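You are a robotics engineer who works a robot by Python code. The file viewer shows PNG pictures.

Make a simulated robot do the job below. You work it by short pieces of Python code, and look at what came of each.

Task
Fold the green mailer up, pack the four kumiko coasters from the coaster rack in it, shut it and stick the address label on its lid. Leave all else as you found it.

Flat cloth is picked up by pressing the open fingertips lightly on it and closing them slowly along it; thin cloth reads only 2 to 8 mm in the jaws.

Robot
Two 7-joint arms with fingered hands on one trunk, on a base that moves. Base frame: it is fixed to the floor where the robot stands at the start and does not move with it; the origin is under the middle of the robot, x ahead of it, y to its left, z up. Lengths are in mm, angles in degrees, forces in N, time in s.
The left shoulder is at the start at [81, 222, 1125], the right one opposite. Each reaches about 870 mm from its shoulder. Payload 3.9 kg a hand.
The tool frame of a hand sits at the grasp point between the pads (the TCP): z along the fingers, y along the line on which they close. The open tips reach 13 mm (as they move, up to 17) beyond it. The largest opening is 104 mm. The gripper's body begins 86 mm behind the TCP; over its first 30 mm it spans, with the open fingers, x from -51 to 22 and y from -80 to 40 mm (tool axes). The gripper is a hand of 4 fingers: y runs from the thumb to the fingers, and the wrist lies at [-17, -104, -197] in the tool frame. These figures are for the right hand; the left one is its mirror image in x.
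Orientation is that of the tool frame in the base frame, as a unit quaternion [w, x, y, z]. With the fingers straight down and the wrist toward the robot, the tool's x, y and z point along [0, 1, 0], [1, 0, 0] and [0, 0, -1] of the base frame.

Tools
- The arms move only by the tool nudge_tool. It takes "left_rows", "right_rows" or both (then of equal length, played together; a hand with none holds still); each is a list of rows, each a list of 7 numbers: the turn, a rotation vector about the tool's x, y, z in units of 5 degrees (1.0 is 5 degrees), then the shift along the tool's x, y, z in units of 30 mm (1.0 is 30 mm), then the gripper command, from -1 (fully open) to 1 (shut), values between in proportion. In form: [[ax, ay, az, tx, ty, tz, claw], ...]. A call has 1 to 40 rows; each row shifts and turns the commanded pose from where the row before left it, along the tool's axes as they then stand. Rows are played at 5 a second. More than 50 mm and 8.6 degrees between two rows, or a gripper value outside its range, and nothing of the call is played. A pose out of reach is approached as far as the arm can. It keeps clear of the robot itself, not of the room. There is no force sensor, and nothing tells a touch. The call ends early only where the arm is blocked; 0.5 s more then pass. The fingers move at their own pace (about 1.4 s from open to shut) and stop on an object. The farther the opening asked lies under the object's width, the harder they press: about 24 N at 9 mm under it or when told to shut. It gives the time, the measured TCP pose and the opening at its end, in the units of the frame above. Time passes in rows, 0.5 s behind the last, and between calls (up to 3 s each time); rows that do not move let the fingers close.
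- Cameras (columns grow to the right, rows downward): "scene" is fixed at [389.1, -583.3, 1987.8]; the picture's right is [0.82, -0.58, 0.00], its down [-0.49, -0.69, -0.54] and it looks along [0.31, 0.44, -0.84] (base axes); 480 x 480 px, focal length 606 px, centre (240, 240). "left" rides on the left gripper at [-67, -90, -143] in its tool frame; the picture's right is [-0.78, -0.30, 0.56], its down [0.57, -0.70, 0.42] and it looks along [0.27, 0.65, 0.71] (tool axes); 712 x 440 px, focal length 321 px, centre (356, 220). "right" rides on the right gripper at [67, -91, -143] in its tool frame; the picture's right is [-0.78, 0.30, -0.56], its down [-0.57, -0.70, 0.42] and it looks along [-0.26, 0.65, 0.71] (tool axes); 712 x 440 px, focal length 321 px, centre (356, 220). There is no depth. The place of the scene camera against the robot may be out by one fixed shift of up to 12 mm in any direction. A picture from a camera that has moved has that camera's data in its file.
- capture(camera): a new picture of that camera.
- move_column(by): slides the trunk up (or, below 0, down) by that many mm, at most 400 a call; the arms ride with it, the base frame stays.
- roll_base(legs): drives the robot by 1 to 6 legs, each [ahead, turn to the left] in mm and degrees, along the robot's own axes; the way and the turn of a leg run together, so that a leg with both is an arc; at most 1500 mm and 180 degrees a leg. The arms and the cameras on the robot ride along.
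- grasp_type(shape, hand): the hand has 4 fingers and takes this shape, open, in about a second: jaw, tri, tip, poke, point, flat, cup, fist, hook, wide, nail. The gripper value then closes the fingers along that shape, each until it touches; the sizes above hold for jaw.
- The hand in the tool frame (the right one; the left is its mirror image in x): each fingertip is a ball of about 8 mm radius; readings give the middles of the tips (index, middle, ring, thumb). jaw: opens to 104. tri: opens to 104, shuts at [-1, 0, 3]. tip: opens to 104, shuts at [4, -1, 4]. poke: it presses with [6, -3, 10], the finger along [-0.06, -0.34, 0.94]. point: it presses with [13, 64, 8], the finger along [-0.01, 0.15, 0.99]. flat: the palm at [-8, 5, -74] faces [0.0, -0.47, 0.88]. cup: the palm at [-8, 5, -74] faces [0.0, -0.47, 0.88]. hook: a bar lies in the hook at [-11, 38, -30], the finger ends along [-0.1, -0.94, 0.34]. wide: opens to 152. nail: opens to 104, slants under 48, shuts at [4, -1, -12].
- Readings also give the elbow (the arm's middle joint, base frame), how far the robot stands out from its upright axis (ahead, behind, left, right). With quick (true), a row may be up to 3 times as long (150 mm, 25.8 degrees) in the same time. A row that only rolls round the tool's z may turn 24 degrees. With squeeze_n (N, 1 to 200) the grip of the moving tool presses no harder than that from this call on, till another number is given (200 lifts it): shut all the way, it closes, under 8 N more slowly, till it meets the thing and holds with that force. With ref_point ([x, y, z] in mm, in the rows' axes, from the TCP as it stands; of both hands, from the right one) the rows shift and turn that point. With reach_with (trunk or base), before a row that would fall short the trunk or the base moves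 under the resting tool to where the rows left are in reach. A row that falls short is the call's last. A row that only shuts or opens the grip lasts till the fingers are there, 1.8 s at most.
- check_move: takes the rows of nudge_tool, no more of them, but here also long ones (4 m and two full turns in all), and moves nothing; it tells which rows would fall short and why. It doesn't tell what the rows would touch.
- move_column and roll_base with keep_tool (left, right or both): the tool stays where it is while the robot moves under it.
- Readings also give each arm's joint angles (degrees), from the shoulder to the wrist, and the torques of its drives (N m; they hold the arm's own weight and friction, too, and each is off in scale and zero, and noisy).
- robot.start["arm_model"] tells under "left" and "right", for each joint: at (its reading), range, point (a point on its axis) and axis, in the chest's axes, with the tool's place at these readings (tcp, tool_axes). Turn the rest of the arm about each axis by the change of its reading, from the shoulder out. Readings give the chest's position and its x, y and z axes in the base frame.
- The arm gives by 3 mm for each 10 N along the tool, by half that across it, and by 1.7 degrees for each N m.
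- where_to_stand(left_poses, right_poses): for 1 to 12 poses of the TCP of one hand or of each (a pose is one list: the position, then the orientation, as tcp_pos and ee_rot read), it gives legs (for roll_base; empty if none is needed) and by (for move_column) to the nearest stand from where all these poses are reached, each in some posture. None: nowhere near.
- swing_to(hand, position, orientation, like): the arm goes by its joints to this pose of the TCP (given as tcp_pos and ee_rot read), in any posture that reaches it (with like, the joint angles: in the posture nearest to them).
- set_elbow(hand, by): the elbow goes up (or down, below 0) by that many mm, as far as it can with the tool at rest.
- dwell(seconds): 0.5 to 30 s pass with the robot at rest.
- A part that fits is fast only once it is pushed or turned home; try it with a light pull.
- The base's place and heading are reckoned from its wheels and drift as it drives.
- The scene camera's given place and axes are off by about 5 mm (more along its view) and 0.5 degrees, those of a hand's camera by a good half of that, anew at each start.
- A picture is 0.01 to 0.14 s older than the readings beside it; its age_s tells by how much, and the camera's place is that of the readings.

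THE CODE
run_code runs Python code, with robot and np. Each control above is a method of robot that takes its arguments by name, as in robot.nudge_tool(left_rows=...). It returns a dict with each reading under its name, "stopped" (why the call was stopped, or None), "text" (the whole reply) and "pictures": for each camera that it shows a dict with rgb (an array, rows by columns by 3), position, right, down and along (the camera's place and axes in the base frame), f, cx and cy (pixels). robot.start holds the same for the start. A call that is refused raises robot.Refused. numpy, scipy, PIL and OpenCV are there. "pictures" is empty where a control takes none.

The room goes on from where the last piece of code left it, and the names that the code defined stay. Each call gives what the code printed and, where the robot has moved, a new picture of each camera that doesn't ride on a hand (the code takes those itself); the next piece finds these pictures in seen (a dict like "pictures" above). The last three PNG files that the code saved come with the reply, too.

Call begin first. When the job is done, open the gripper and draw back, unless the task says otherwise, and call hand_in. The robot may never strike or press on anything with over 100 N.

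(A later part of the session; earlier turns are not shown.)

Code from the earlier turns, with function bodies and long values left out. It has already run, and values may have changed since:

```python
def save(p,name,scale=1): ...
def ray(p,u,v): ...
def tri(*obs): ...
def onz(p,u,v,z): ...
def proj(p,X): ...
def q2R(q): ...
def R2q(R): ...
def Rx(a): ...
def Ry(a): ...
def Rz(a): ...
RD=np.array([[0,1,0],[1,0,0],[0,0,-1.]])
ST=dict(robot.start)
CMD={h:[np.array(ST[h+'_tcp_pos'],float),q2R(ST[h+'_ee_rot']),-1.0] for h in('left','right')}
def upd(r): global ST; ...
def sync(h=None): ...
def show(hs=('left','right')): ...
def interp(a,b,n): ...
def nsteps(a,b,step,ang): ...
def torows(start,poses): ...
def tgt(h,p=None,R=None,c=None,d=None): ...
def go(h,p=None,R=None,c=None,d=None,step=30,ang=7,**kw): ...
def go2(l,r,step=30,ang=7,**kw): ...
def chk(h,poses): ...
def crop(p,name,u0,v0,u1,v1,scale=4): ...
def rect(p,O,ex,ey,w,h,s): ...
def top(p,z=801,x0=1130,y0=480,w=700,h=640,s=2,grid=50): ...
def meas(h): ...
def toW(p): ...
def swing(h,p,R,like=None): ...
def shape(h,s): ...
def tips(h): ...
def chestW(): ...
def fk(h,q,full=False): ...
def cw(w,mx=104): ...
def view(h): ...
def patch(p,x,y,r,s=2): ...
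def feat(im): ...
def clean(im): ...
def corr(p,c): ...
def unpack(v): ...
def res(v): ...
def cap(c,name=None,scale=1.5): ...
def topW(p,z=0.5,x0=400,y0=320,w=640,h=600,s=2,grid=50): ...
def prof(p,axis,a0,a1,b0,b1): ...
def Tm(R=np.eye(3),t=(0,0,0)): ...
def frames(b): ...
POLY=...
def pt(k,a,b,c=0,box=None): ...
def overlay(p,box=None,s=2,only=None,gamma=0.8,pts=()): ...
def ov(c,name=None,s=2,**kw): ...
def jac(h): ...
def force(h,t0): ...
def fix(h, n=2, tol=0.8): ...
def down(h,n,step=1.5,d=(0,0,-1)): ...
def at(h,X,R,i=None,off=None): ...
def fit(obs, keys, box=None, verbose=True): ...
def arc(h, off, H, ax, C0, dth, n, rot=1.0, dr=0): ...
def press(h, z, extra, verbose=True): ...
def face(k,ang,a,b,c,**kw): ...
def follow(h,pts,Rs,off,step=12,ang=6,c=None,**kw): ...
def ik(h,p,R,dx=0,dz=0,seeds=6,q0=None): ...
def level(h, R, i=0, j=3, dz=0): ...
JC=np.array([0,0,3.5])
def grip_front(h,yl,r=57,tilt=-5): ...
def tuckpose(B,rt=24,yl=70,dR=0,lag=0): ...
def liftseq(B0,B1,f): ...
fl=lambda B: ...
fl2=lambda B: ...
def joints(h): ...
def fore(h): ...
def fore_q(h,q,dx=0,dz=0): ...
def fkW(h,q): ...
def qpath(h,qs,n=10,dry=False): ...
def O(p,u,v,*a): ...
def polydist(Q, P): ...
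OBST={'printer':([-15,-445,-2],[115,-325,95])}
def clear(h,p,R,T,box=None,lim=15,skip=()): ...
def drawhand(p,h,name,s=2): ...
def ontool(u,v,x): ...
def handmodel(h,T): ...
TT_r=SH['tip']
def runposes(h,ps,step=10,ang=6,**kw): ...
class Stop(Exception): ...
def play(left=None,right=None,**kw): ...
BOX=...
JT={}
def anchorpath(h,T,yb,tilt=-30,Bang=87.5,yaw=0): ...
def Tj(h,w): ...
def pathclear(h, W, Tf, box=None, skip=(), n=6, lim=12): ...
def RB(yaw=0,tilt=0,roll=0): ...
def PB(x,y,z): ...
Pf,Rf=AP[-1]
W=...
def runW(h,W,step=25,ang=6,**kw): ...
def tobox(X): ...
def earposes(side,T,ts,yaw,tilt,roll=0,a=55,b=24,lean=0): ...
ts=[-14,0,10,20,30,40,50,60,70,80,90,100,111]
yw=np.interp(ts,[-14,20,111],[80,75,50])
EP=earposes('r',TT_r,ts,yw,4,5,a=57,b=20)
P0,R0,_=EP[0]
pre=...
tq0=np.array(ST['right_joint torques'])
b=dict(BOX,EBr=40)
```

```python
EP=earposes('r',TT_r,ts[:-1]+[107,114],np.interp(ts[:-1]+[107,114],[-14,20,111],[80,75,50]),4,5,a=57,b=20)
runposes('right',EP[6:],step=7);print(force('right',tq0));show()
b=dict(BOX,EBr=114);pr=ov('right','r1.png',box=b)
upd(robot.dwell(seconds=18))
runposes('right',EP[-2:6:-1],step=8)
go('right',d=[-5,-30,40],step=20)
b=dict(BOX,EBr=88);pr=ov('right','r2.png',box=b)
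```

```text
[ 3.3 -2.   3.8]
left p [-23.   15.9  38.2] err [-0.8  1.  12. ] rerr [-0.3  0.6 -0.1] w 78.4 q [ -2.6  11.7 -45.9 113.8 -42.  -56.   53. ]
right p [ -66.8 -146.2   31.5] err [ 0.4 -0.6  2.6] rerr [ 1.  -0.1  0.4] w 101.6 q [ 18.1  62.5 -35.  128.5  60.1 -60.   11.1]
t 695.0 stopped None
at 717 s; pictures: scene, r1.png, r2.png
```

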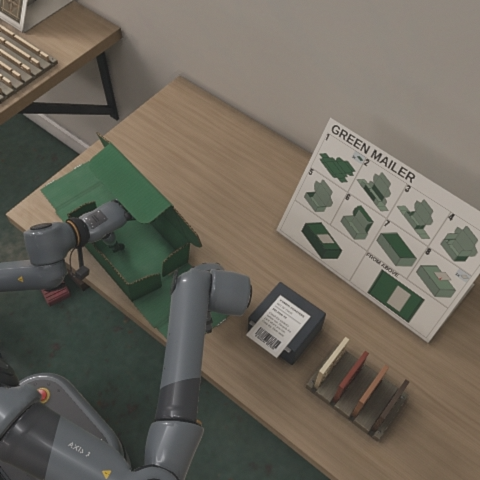

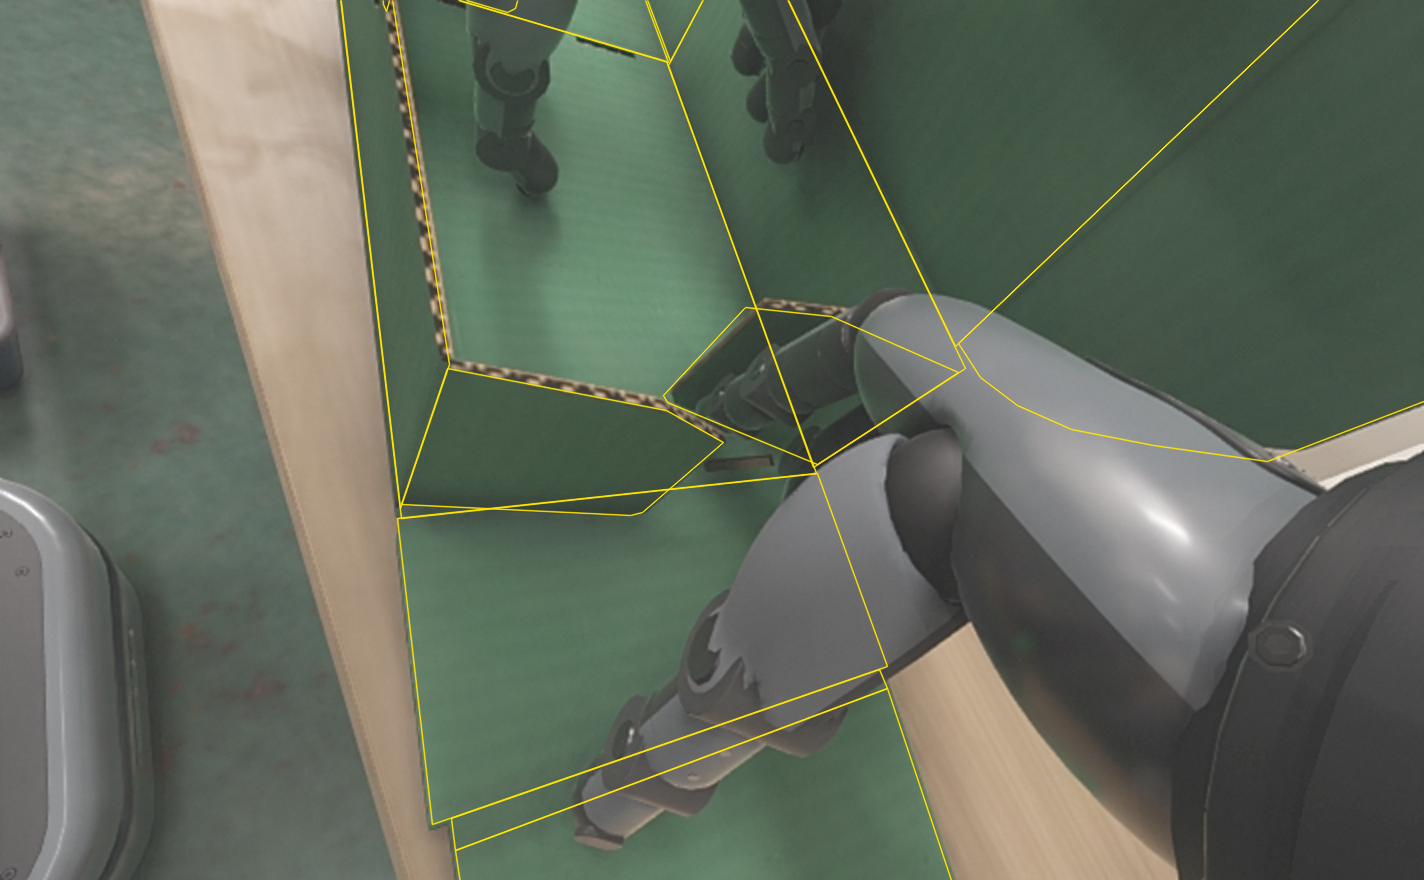

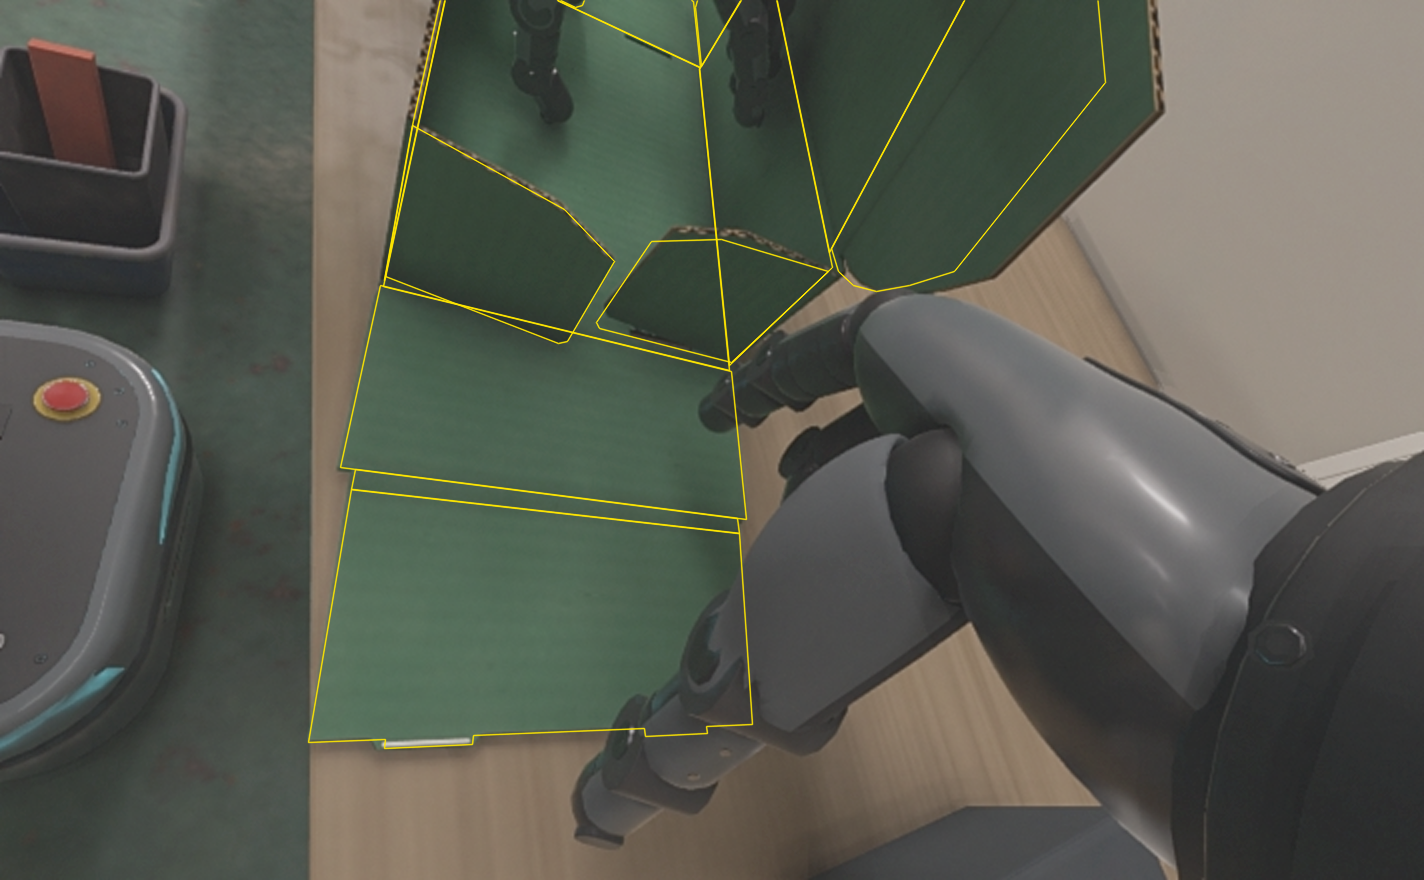

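```python
BOX=fit([O(pr,668,228,'EBr',72,58.5),O(pr,740,230,'EBr',49,70.5),O(pr,838,277,'EBr',0,74.5),O(pr,607,315,'EBr',72,5.5),O(pr,997,276,'Wr',67.5,63),O(pr,1163,110,'Wr',67.5,118.5)],['B','L','EBr'])
def earpinch(side,a=50,b=44,lean=-15):
    g=1 if side=='r' else -1
    R=Rz(BOX['yaw'])@Ry(lean)@Rz(g*95)@Ry(-3)@RD
    return pt('EB'+side,a,g*b)-R@JC,R
Pe,Re=earpinch('r');up=-Re[:,2]
W=[[meas('right')[0],meas('right')[1],104],[Pe+up*70+[-5,-60,0],Re,50],[Pe+up*60,Re,40],[Pe,Re,40],[Pe,Re,0]]
pathclear('right',W,lambda w:Tj('right',w))
```

```text
{'B': 82.1, 'L': 16.8, 'EBr': 90.5} res [ 1.   0.9 -0.4  2.2  0.4 -0.4 -2.2 -2.6 -4.4  3.2  1.7 -0.1]
[ -49. -173.  121.] {'Wr': (7, 'ring')} ik 0.0 16.9 fore [-129. -248.  329.] elb [-370. -474.  242.]
[ -41. -113.  111.] {'T': (-7, 'palm')} ik 0.0 17.3 fore [-126. -192.  314.] elb [-333. -451.  229.]
[ -26. -111.   53.] {'T': (-7, 'palm')} ik 0.0 23.2 fore [-109. -188.  259.] elb [-325. -452.  240.]
[ -26. -111.   53.] {'EBr': (-2, 'idx')} ik 0.0 23.2 fore [-109. -188.  259.] elb [-325. -452.  240.]
at 717 s; pictures: none, as the robot has not moved
```

```python
def earpinch(side,a=50,b=46,lean=-15,tilt=-8):
    g=1 if side=='r' else -1
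    R=Rz(BOX['yaw'])@Ry(lean)@Rz(g*95)@Ry(tilt)@RD
    return pt('EB'+side,a,g*b)-R@JC,R
Pe,Re=earpinch('r');up=-Re[:,2]
Pa=np.array([Pe[0]-14,Pe[1]-14,92])
W=[[meas('right')[0]+[-25,-20,15],Re,104],[Pa+[-5,-65,0],Re,36],[Pa,Re,36],[Pe+up*20,Re,36],[Pe,Re,36],[Pe,Re,0]]
pathclear('right',W,lambda w:Tj('right',w))
```

```text
[ -45. -190.   92.] {} ik 0.0 21.6 fore [-115. -279.  300.] elb [-385. -483.  250.]
[ -40. -125.   92.] {'EBr': (10, 'mid')} ik 0.0 19.8 fore [-118. -219.  294.] elb [-351. -461.  229.]
[ -31. -114.   74.] {'EBr': (9, 'idx')} ik 0.0 22.4 fore [-109. -207.  276.] elb [-340. -455.  230.]
[ -26. -111.   55.] {'EBr': (12, 'idx'), 'Wr': (11, 'palm')} ik 0.0 24.5 fore [-103. -204.  258.] elb [-334. -455.  236.]
[ -26. -111.   55.] {'Wr': (11, 'palm'), 'EBr': (-2, 'idx')} ik 0.0 24.5 fore [-103. -204.  258.] elb [-334. -455.  236.]
at 717 s; pictures: none, as the robot has not moved
```

```python
go('right',p=W[0][0]+[0,-25,25],R=Re,step=20)
shape('right','jaw');go('right',c=cw(36))
runW('right',W[1:5],step=14);fix('right');show();print(tobox(tips('right')))
pr=ov('right');pl=ov('left')
```

```text
left p [-23.2  15.6  38.4] err [-1.1  0.7 12.2] rerr [-0.4  0.5 -0.2] w 78.5 q [ -2.6  11.7 -45.9 113.9 -41.9 -56.1  52.9]
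right p [ -23.7 -111.3   54.6] err [ 2.  -0.1 -0.7] rerr [0.8 0.1 0.3] w 36.9 q [ 25.9  57.4 -32.7 118.8  85.7 -58.1 -51.6]
t 728.5 stopped None
[[  23.9  -92.4   51.7]
 [  42.6  -90.4   57.6]
 [  61.8  -89.1   66.2]
 [  38.3 -143.4   48.1]]
at 729 s; pictures: scene, right.png, left.png
```

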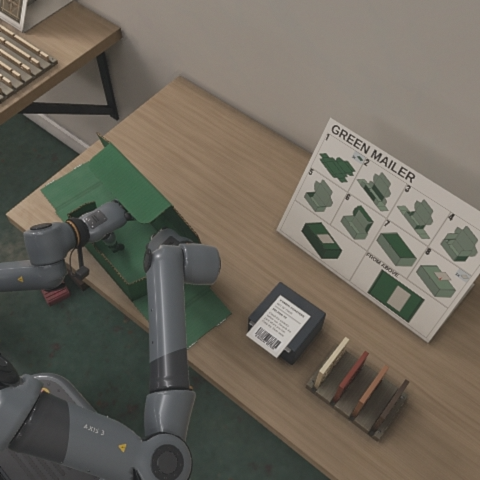

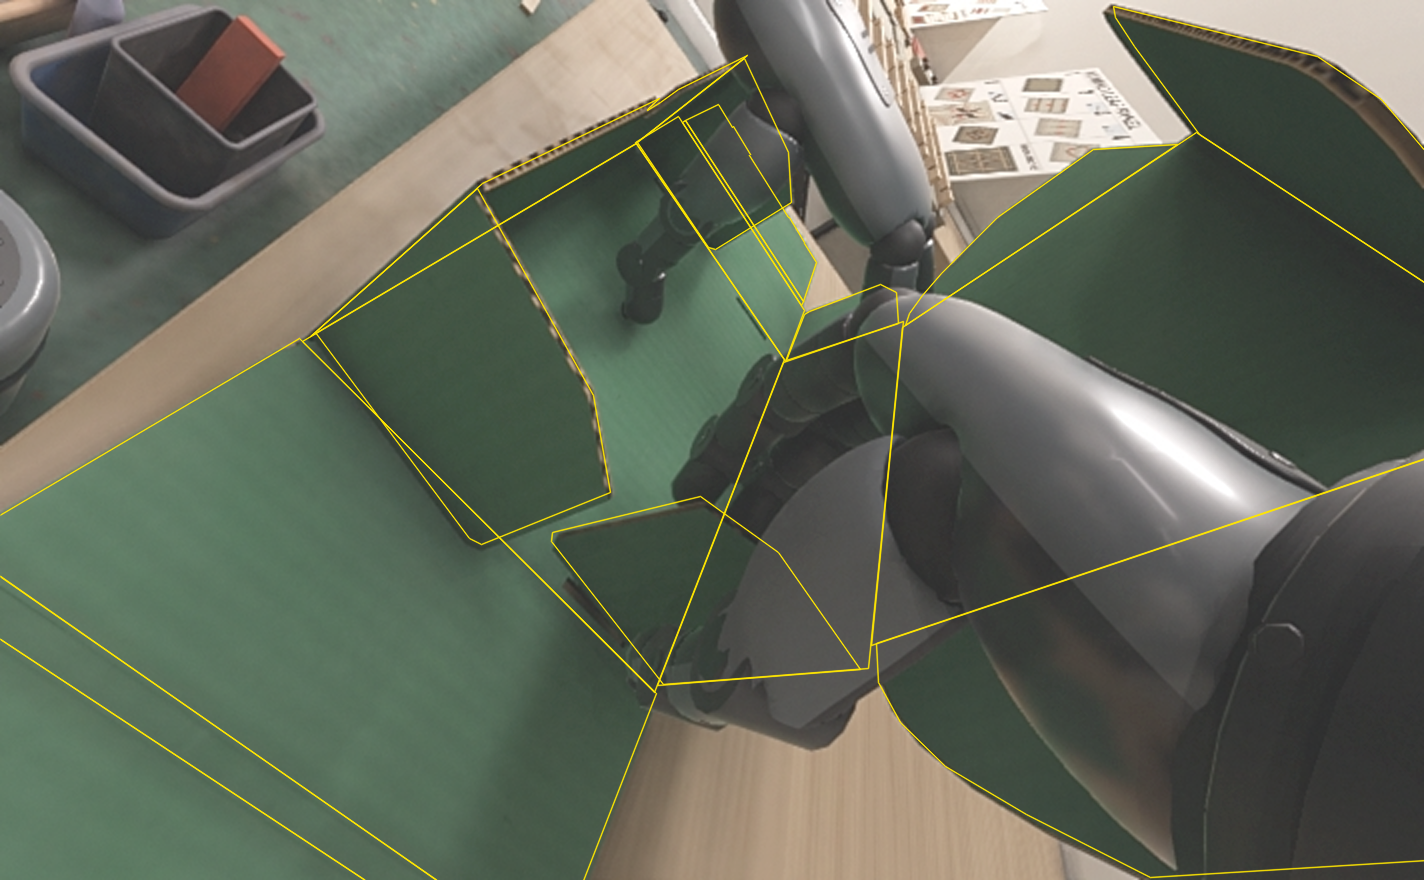

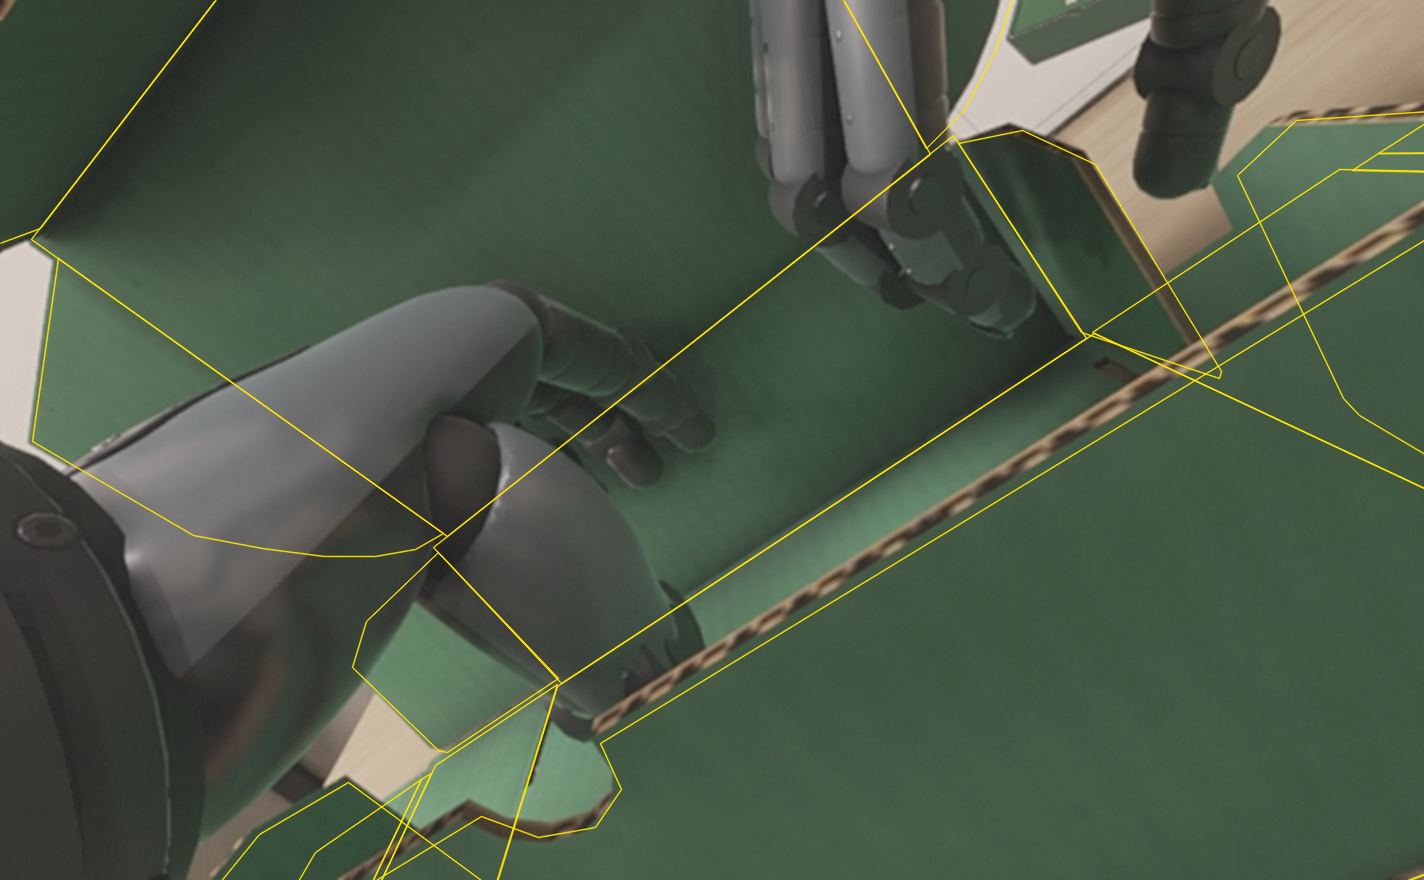

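```python
go('right',d=[0,0,-5],step=5)
go('right',c=1.0,squeeze_n=24);go('right');print(ST['right_fingertips'],ST['right_gripper_width'])
go('left',d=[0,0,25],step=8);go('left',d=[-20,0,25],c=cw(40),step=12)
sync('right');ey=Rz(BOX['yaw'])[:,1]
play(right=arc('right',JC,pt('B',0,0),-ey,None,8.5,4))
tq0=np.array(ST['right_joint torques'])
go('right',d=[0,0,-11],step=3);show();print(force('right',tq0))
b=dict(BOX,B=91);pr=ov('right',box=b);pl=ov('left',box=b)
```

```text
[[7.2, 4.2, 4.1], [-11.2, 4.0, 4.1], [-30.1, 2.8, 0.5], [0.0, -9.6, 1.9]] 0.0
left p [-42.8  17.8  75. ] err [-0.6  2.9 -1.2] rerr [-0.1 -0.1  0.1] w 40.0 q [ -3.2  11.9 -47.9 120.9 -42.1 -61.8  49.5]
right p [ -33.3 -107.9   40.6] err [-2.2  2.7  7.7] rerr [ 0.2 -1.1 -0.1] w 0.0 q [ 19.2  58.8 -34.  124.7  74.8 -49.5 -53.2]
t 737.5 stopped None
[ 0.5 -1.  13.9]
at 738 s; pictures: scene, right.png, left.png
```

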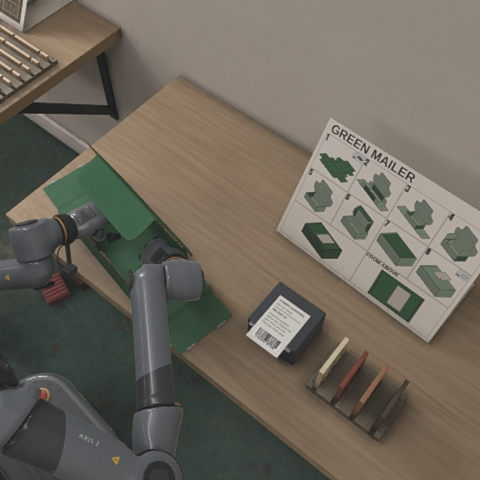

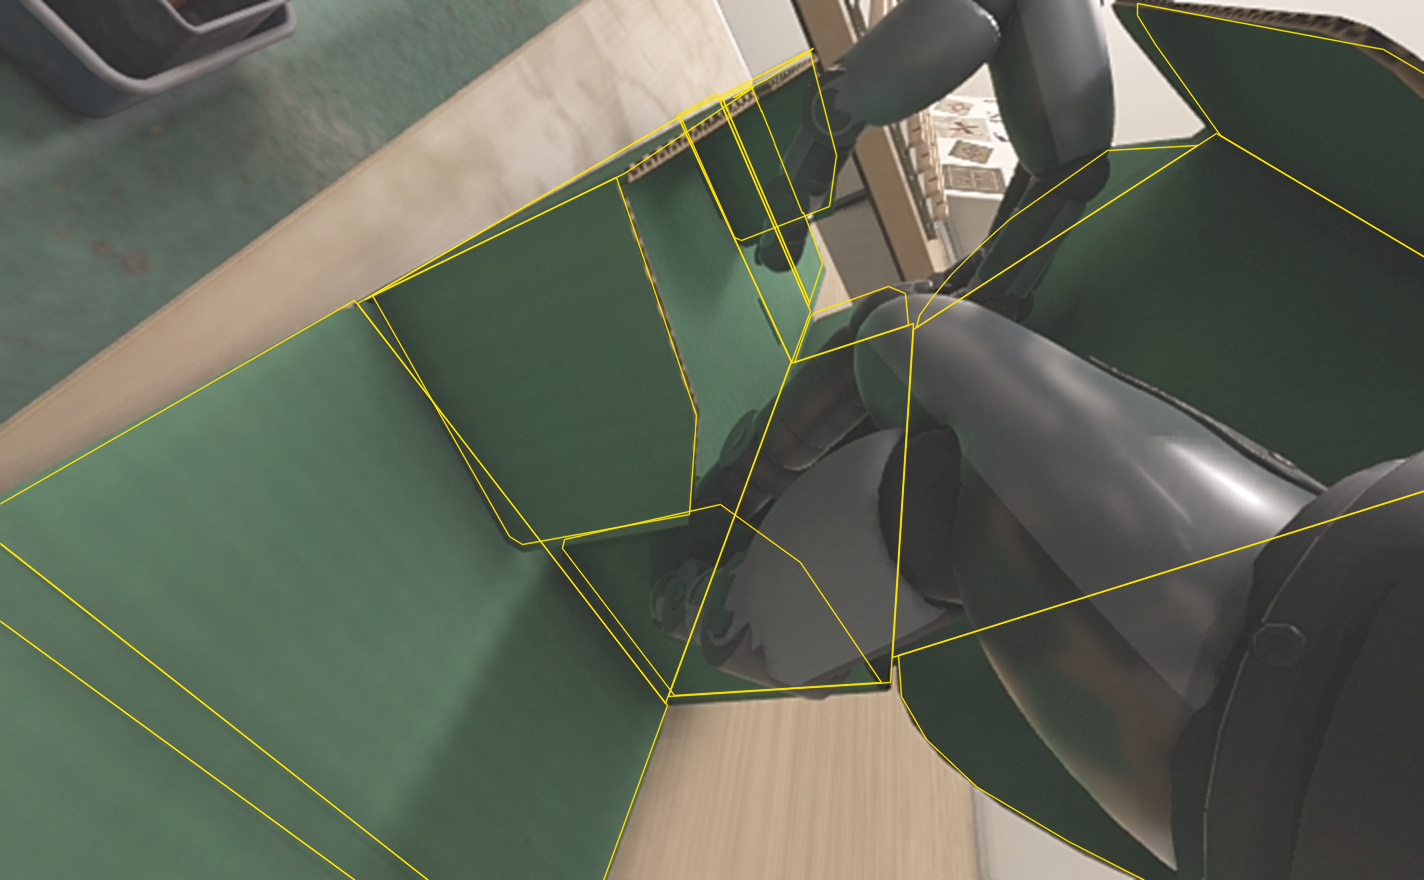

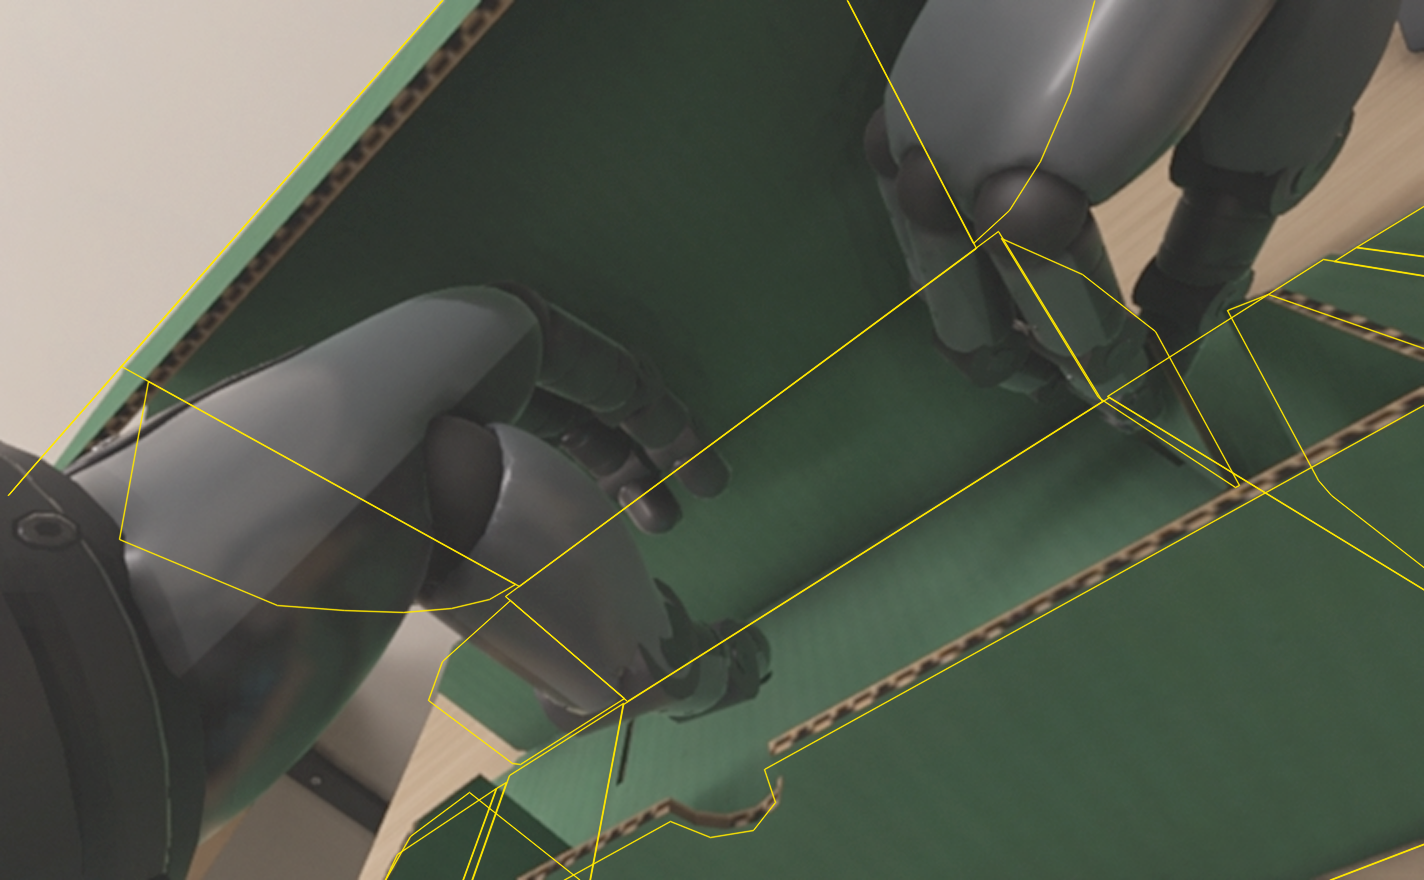

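```python
BOX.update(B=91,L=19.5)
T80=JT[80]
def lidpush(L,a,tilt,yb=-8):
    R=RB(0,tilt);return [face('L',L,a,yb,9.7)-R@T80[1],R,80]
LP=[(19,55,-58),(10,68,-60),(0,85,-62),(-10,100,-62),(-20,108,-60)]
P,R,_=lidpush(*LP[0])
W=[[meas('left')[0],meas('left')[1],40],[meas('left')[0]+[-10,-10,-3],RB(0,-45),50],[P+[-12,0,-3],R,80]]
pathclear('left',W,lambda w:Tj('left',w))
for x in LP:
    P,R,_=lidpush(*x);e=ik('left',P,R,seeds=1);print(x,P,clear('left',P,R,T80,dict(BOX,L=x[0])),e[::2],fore_q('left',e[1]))
```

```text
[-53.   8.  72.] {'F': (-12, 'thumb')} ik 0.0 28.8 fore [-273.   27.   78.] elb [-480.  300.   71.]
[-43. -12.  84.] {'F': (-12, 'thumb'), 'L': (11, 'idx')} ik 0.0 37.1 fore [-257.   29.   38.] elb [-443.  314.   76.]
(19, 55, -58) [-30.7 -11.9  86.9] {'F': (3, 'thumb'), 'L': (-1, 'idx')} (0.0, 38.0) (array([-244.8,   28.5,   41.4]), array([-432. ,  312.7,   76.8]))
(10, 68, -60) [-24.  -12.5 102.5] {'F': (15, 'thumb'), 'L': (-1, 'idx')} (0.0, 37.8) (array([-236.4,   27.6,   49.5]), array([-430.8,  307.9,   75.4]))
(0, 85, -62) [-11.3 -13.6 121.5] {'L': (-1, 'idx')} (0.0, 37.9) (array([-221.8,   25.8,   61. ]), array([-416.9,  306.4,   77.1]))
(-10, 100, -62) [  5.9 -15.  137. ] {'L': (-1, 'idx')} (0.0, 38.3) (array([-204.8,   21.2,   76.3]), array([-404.8,  298.8,   77.3]))
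(-20, 108, -60) [ 24.3 -16.6 142.9] {'L': (-1, 'idx'), 'T': (15, 'mid')} (0.0, 39.4) (array([-188.8,   14.9,   89.7]), array([-395.6,  287.1,   76.5]))
at 738 s; pictures: none, as the robot has not moved
```

```python
def gapto(h,p,R,T,k,box):
    S=handmodel(h,T);X=S[:,:3]@R.T+p;f=frames(box)[k];Q=(X-f[:3,3])@f[:3,:3];return (polydist(Q,POLY[k])-S[:,3]).min()
T30=Tj('left',30)
def lidpush(L,a,tilt,yb=-8,T=T30):
    R=RB(0,tilt);b=dict(BOX,L=L);c=45
    for i in range(6): c-=gapto('left',face('L',L,a,yb,c)-R@T[1],R,T,'L',b)
    return [face('L',L,a,yb,c)-R@T[1],R,30]
LP=[(19,25,-45),(10,42,-50),(0,62,-55),(-10,85,-58),(-20,100,-58)]
LW=[lidpush(*x) for x in LP];P,R,_=LW[0]
W=[[meas('left')[0],meas('left')[1],40],[meas('left')[0]+[0,-8,5],RB(0,-38),30],[P+[-8,0,-1],R,30]]
pathclear('left',W,lambda w:Tj('left',w),lim=20)
for x,(P,R,_) in zip(LP,LW):
    e=ik('left',P,R,seeds=1);print(x,P,clear('left',P,R,T30,dict(BOX,L=x[0]),lim=20),e[::2],fore_q('left',e[1]))
```

```text
[-43.  10.  80.] {'F': (6, 'thumb'), 'L': (18, 'mid'), 'T': (13, 'palm')} ik 0.0 25.8 fore [-260.   14.  119.] elb [-476.  274.   65.]
[-21. -13.  82.] {'F': (6, 'thumb'), 'T': (14, 'palm'), 'L': (7, 'mid')} ik 0.0 33.8 fore [-241.    3.   90.] elb [-450.  273.   65.]
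(19, 25, -45) [-12.8 -13.2  83.2] {'B': (18, 'mid'), 'L': (0, 'mid')} (0.0, 34.7) (array([-233.2,    2.3,   90.7]), array([-444.6,  270.1,   65.3]))
(10, 42, -50) [-10.4 -13.4 101.2] {'L': (0, 'mid')} (0.0, 34.8) (array([-230.2,    8. ,   87.6]), array([-435.5,  281. ,   68.1]))
(0, 62, -55) [ -2.3 -14.  122.1] {'L': (0, 'mid'), 'T': (20, 'mid')} (0.0, 35.4) (array([-219.6,   12.4,   88.4]), array([-419.9,  289.4,   72. ]))
(-10, 85, -58) [ 13.1 -15.3 144.9] {'L': (0, 'mid'), 'T': (13, 'mid')} (0.0, 36.3) (array([-202.2,   11.6,   99.7]), array([-404.4,  286.4,   74.3]))
(-20, 100, -58) [ 32.7 -17.  157.1] {'L': (0, 'mid'), 'T': (7, 'ring')} (0.0, 38.0) (array([-182.9,    7.1,  112.4]), array([-391.6,  275.7,   75.1]))
at 738 s; pictures: none, as the robot has not moved
```

```python
runW('left',W[1:],step=12);tl0=np.array(ST['left_joint torques'])
runW('left',LW[:3],step=8);print(force('left',tl0));show()
b=dict(BOX,L=0);pr=ov('right',box=b);pl=ov('left',box=b);ps=ov('scene',box=b)
```

```text
[-3.1 -0.9 -1.5]
left p [ -2.1 -11.3 121.6] err [ 0.2  2.7 -0.5] rerr [-0.  -0.3  0.1] w 29.9 q [  1.8  14.6 -47.9 108.4 -73.6 -46.4  80.3]
right p [ -32.5 -107.7   40.9] err [-1.3  3.   8. ] rerr [ 0.3 -1.1  0.1] w 0.0 q [ 19.2  58.7 -34.  124.7  74.7 -49.5 -53.1]
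t 741.5 stopped None
at 742 s; pictures: scene, right.png, left.png, scene.png
```

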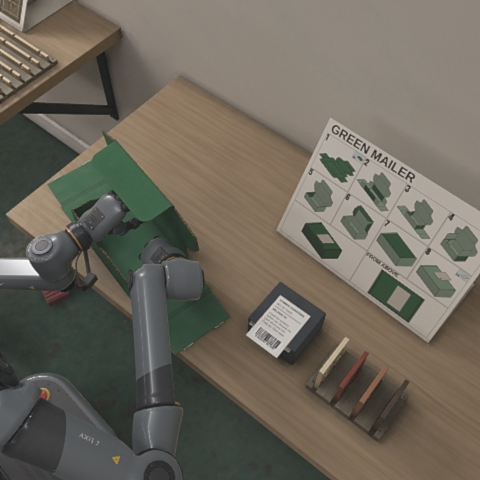

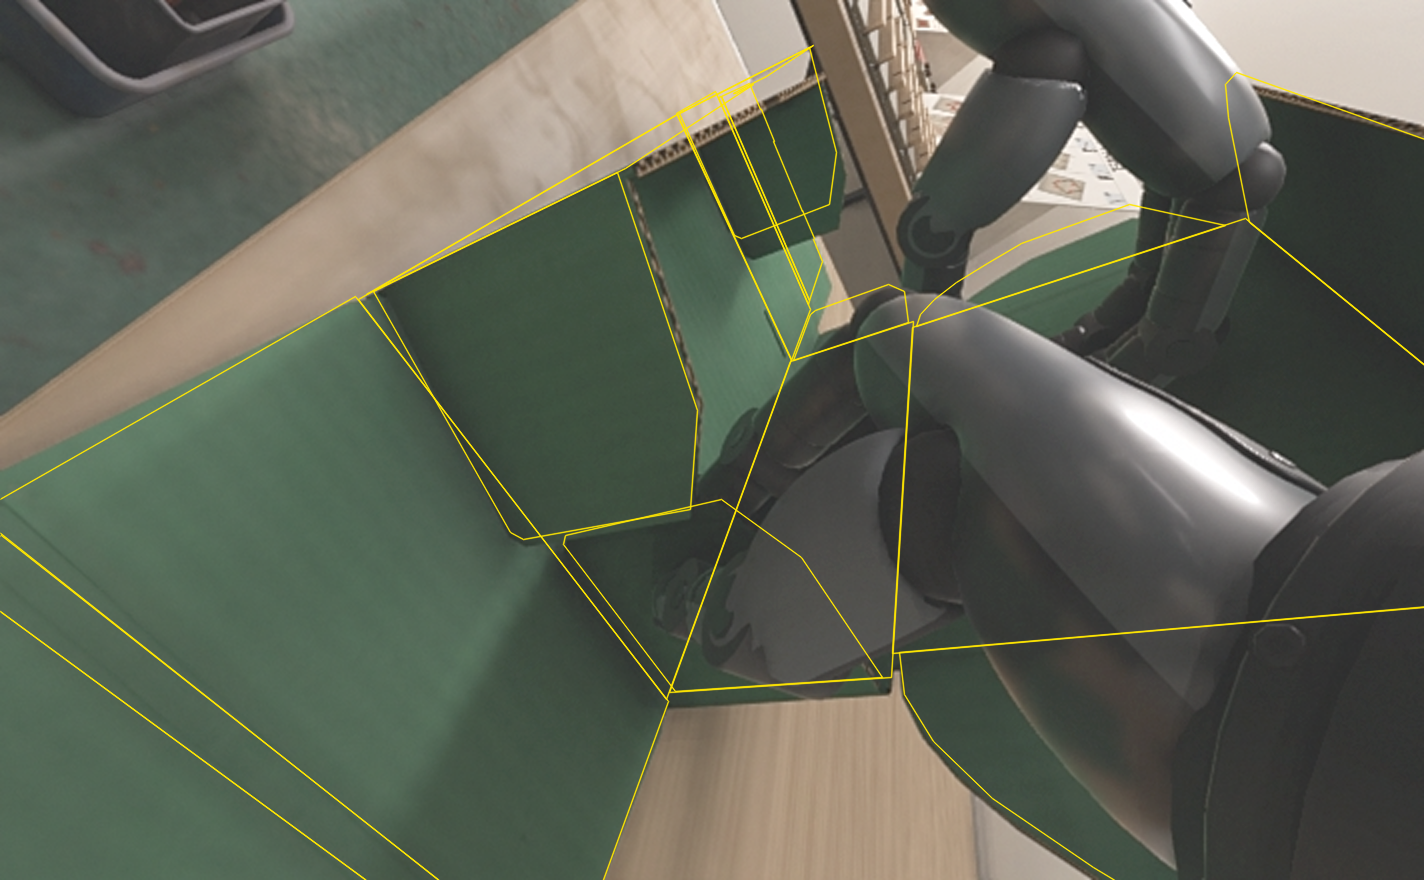

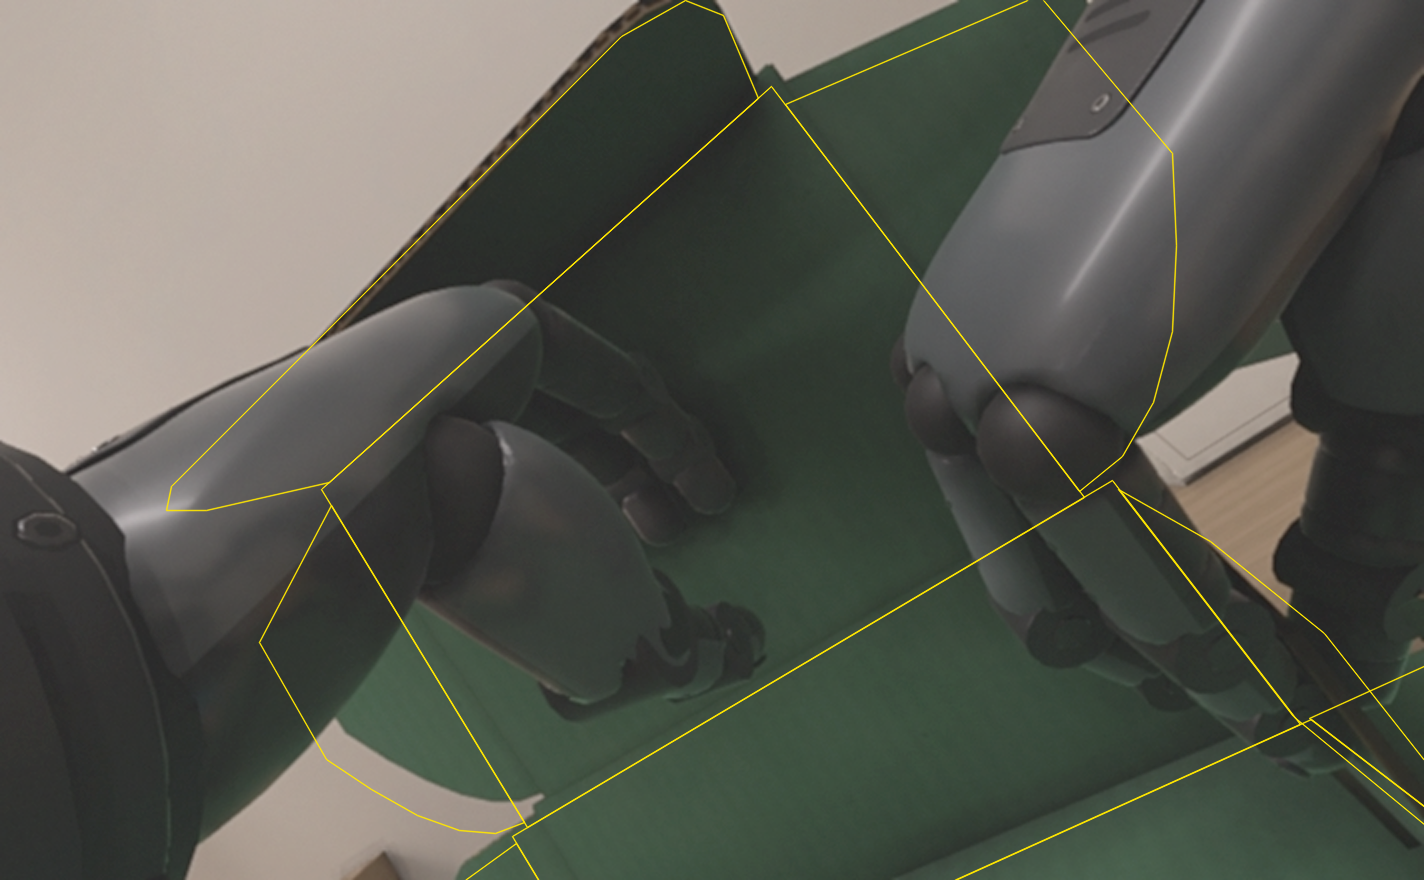

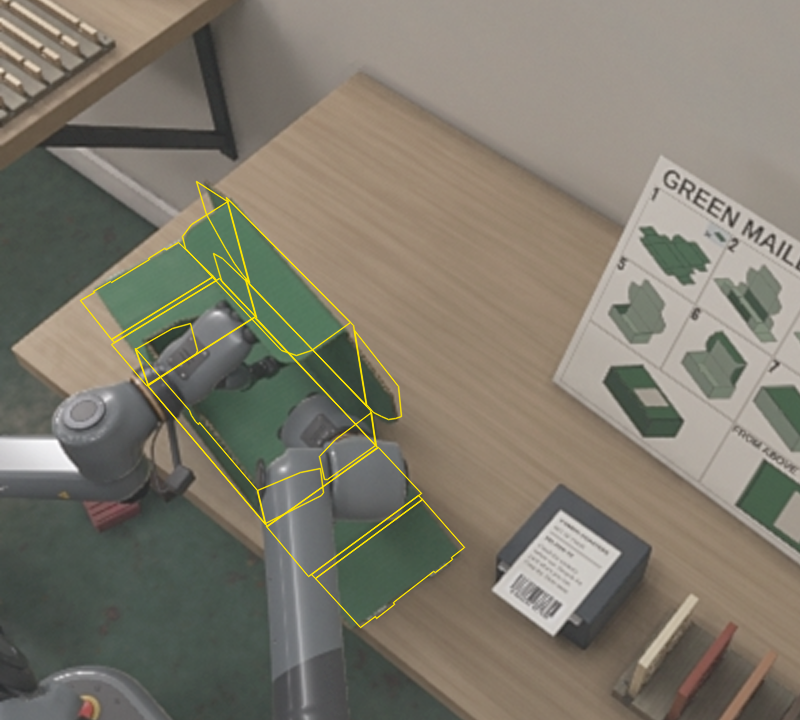

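```python
c0=pt('floor',40,-118);BOX['yaw']=-7.2;d=c0-pt('floor',40,-118);BOX['x']+=d[0];BOX['y']+=d[1]
go('right',d=[0,0,-6],step=3);print(force('right',tq0))
LP=[(8,62,-55,-15),(8,80,-58,-35),(2,92,-62,-45),(-6,102,-62,-48),(-14,104,-62,-48),(-22,104,-60,-48)]
LW=[lidpush(*x) for x in LP]
def handgap(pl_,Rl_,Tl_,pr_,Rr_,Tr_):
    A=handmodel('left',Tl_);B=handmodel('right',Tr_);a=A[:,:3]@Rl_.T+pl_;b=B[:,:3]@Rr_.T+pr_
    return round(float((np.linalg.norm(a[:,None]-b[None],axis=-1)-A[:,3][:,None]-B[:,3][None]).min()))
for x,(P,R,_) in zip(LP,LW):
    print(x,P,clear('left',P,R,T30,dict(BOX,L=x[0]),lim=20),handgap(P,R,T30,*meas('right'),ST['right_fingertips']))
runW('left',LW[:4],step=8);print(force('left',tl0));show()
b=dict(BOX,L=-6);pr=ov('right',box=b);ps=ov('scene',box=b)
```

```text
[ 5.1  2.  17.5]
(8, 62, -55, -15) [ -7.5 -20.7 120. ] {'L': (0, 'mid'), 'T': (9, 'palm')} 47
(8, 80, -58, -35) [-11.9 -40.3 136.9] {'L': (0, 'mid'), 'T': (-4, 'mid')} 31
(2, 92, -62, -45) [ -4.4 -51.3 149.7] {'L': (0, 'mid'), 'T': (-3, 'mid')} 21
(-6, 102, -62, -48) [  8.9 -56.  160.8] {'L': (0, 'mid'), 'T': (-3, 'mid')} 21
(-14, 104, -62, -48) [ 23.5 -57.8 161.9] {'L': (0, 'mid'), 'T': (2, 'ring')} 18
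(-22, 104, -60, -48) [ 37.  -59.6 159.5] {'L': (0, 'mid'), 'T': (6, 'mid')} 18
[-7.4  0.1 -1.4]
left p [  8.6 -54.5 161.3] err [-0.2  1.5  0.5] rerr [-0.3  0.2  0. ] w 29.6 q [  8.8  11.5 -49.8 104.  -78.1 -47.   84.3]
right p [ -32.6 -107.1   39.6] err [-1.4  3.6 12.7] rerr [ 0.4 -1.3 -0. ] w 0.0 q [ 19.1  58.6 -34.1 124.5  74.4 -49.1 -53.3]
t 746.0 stopped None
at 746 s; pictures: scene, right.png, scene.png
```

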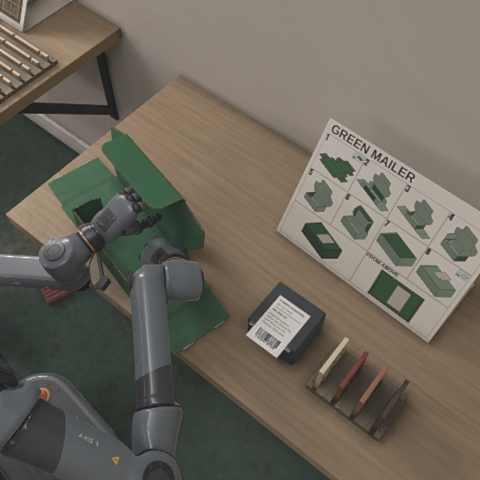

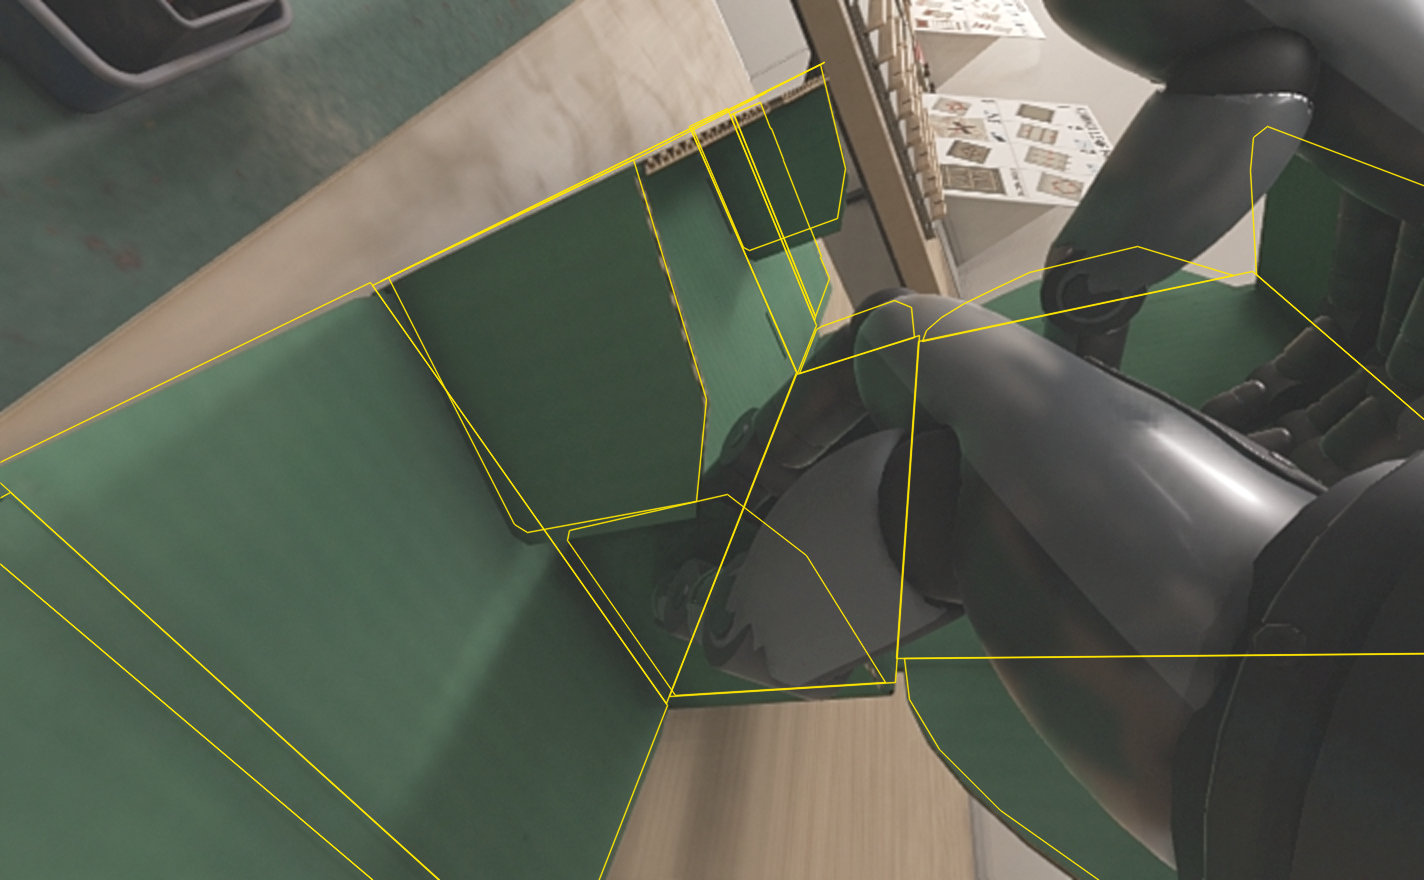

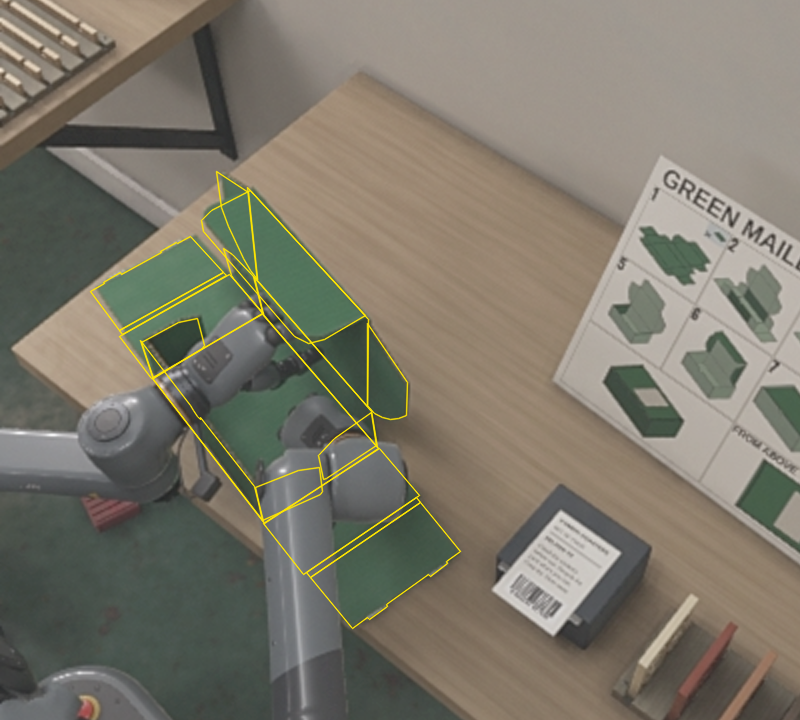

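```python
runW('left',LW[4:],step=7);print(force('left',tl0));show()
b=dict(BOX,L=-22);ps=ov('scene','s1.png',box=b)
upd(robot.dwell(seconds=11))
runW('left',[LW[4],LW[3]],step=10);go('left',d=[-45,10,0],step=12)
b=dict(BOX,L=-12);ps=ov('scene','s2.png',box=b);pl=ov('left',box=b)
```

```text
[-13.8   3.3  -2.2]
left p [ 37.2 -59.1 158.8] err [ 0.2  0.5 -0.7] rerr [-0.  -0.  -0.1] w 29.6 q [ 14.9  12.  -49.9 100.1 -72.  -48.6  83.8]
right p [ -32.5 -107.1   39.4] err [-1.3  3.6 12.5] rerr [ 0.4 -1.3 -0. ] w 0.0 q [ 19.1  58.5 -34.2 124.4  74.4 -49.1 -53.4]
t 747.5 stopped None
at 762 s; pictures: scene, s1.png, s2.png, left.png
```

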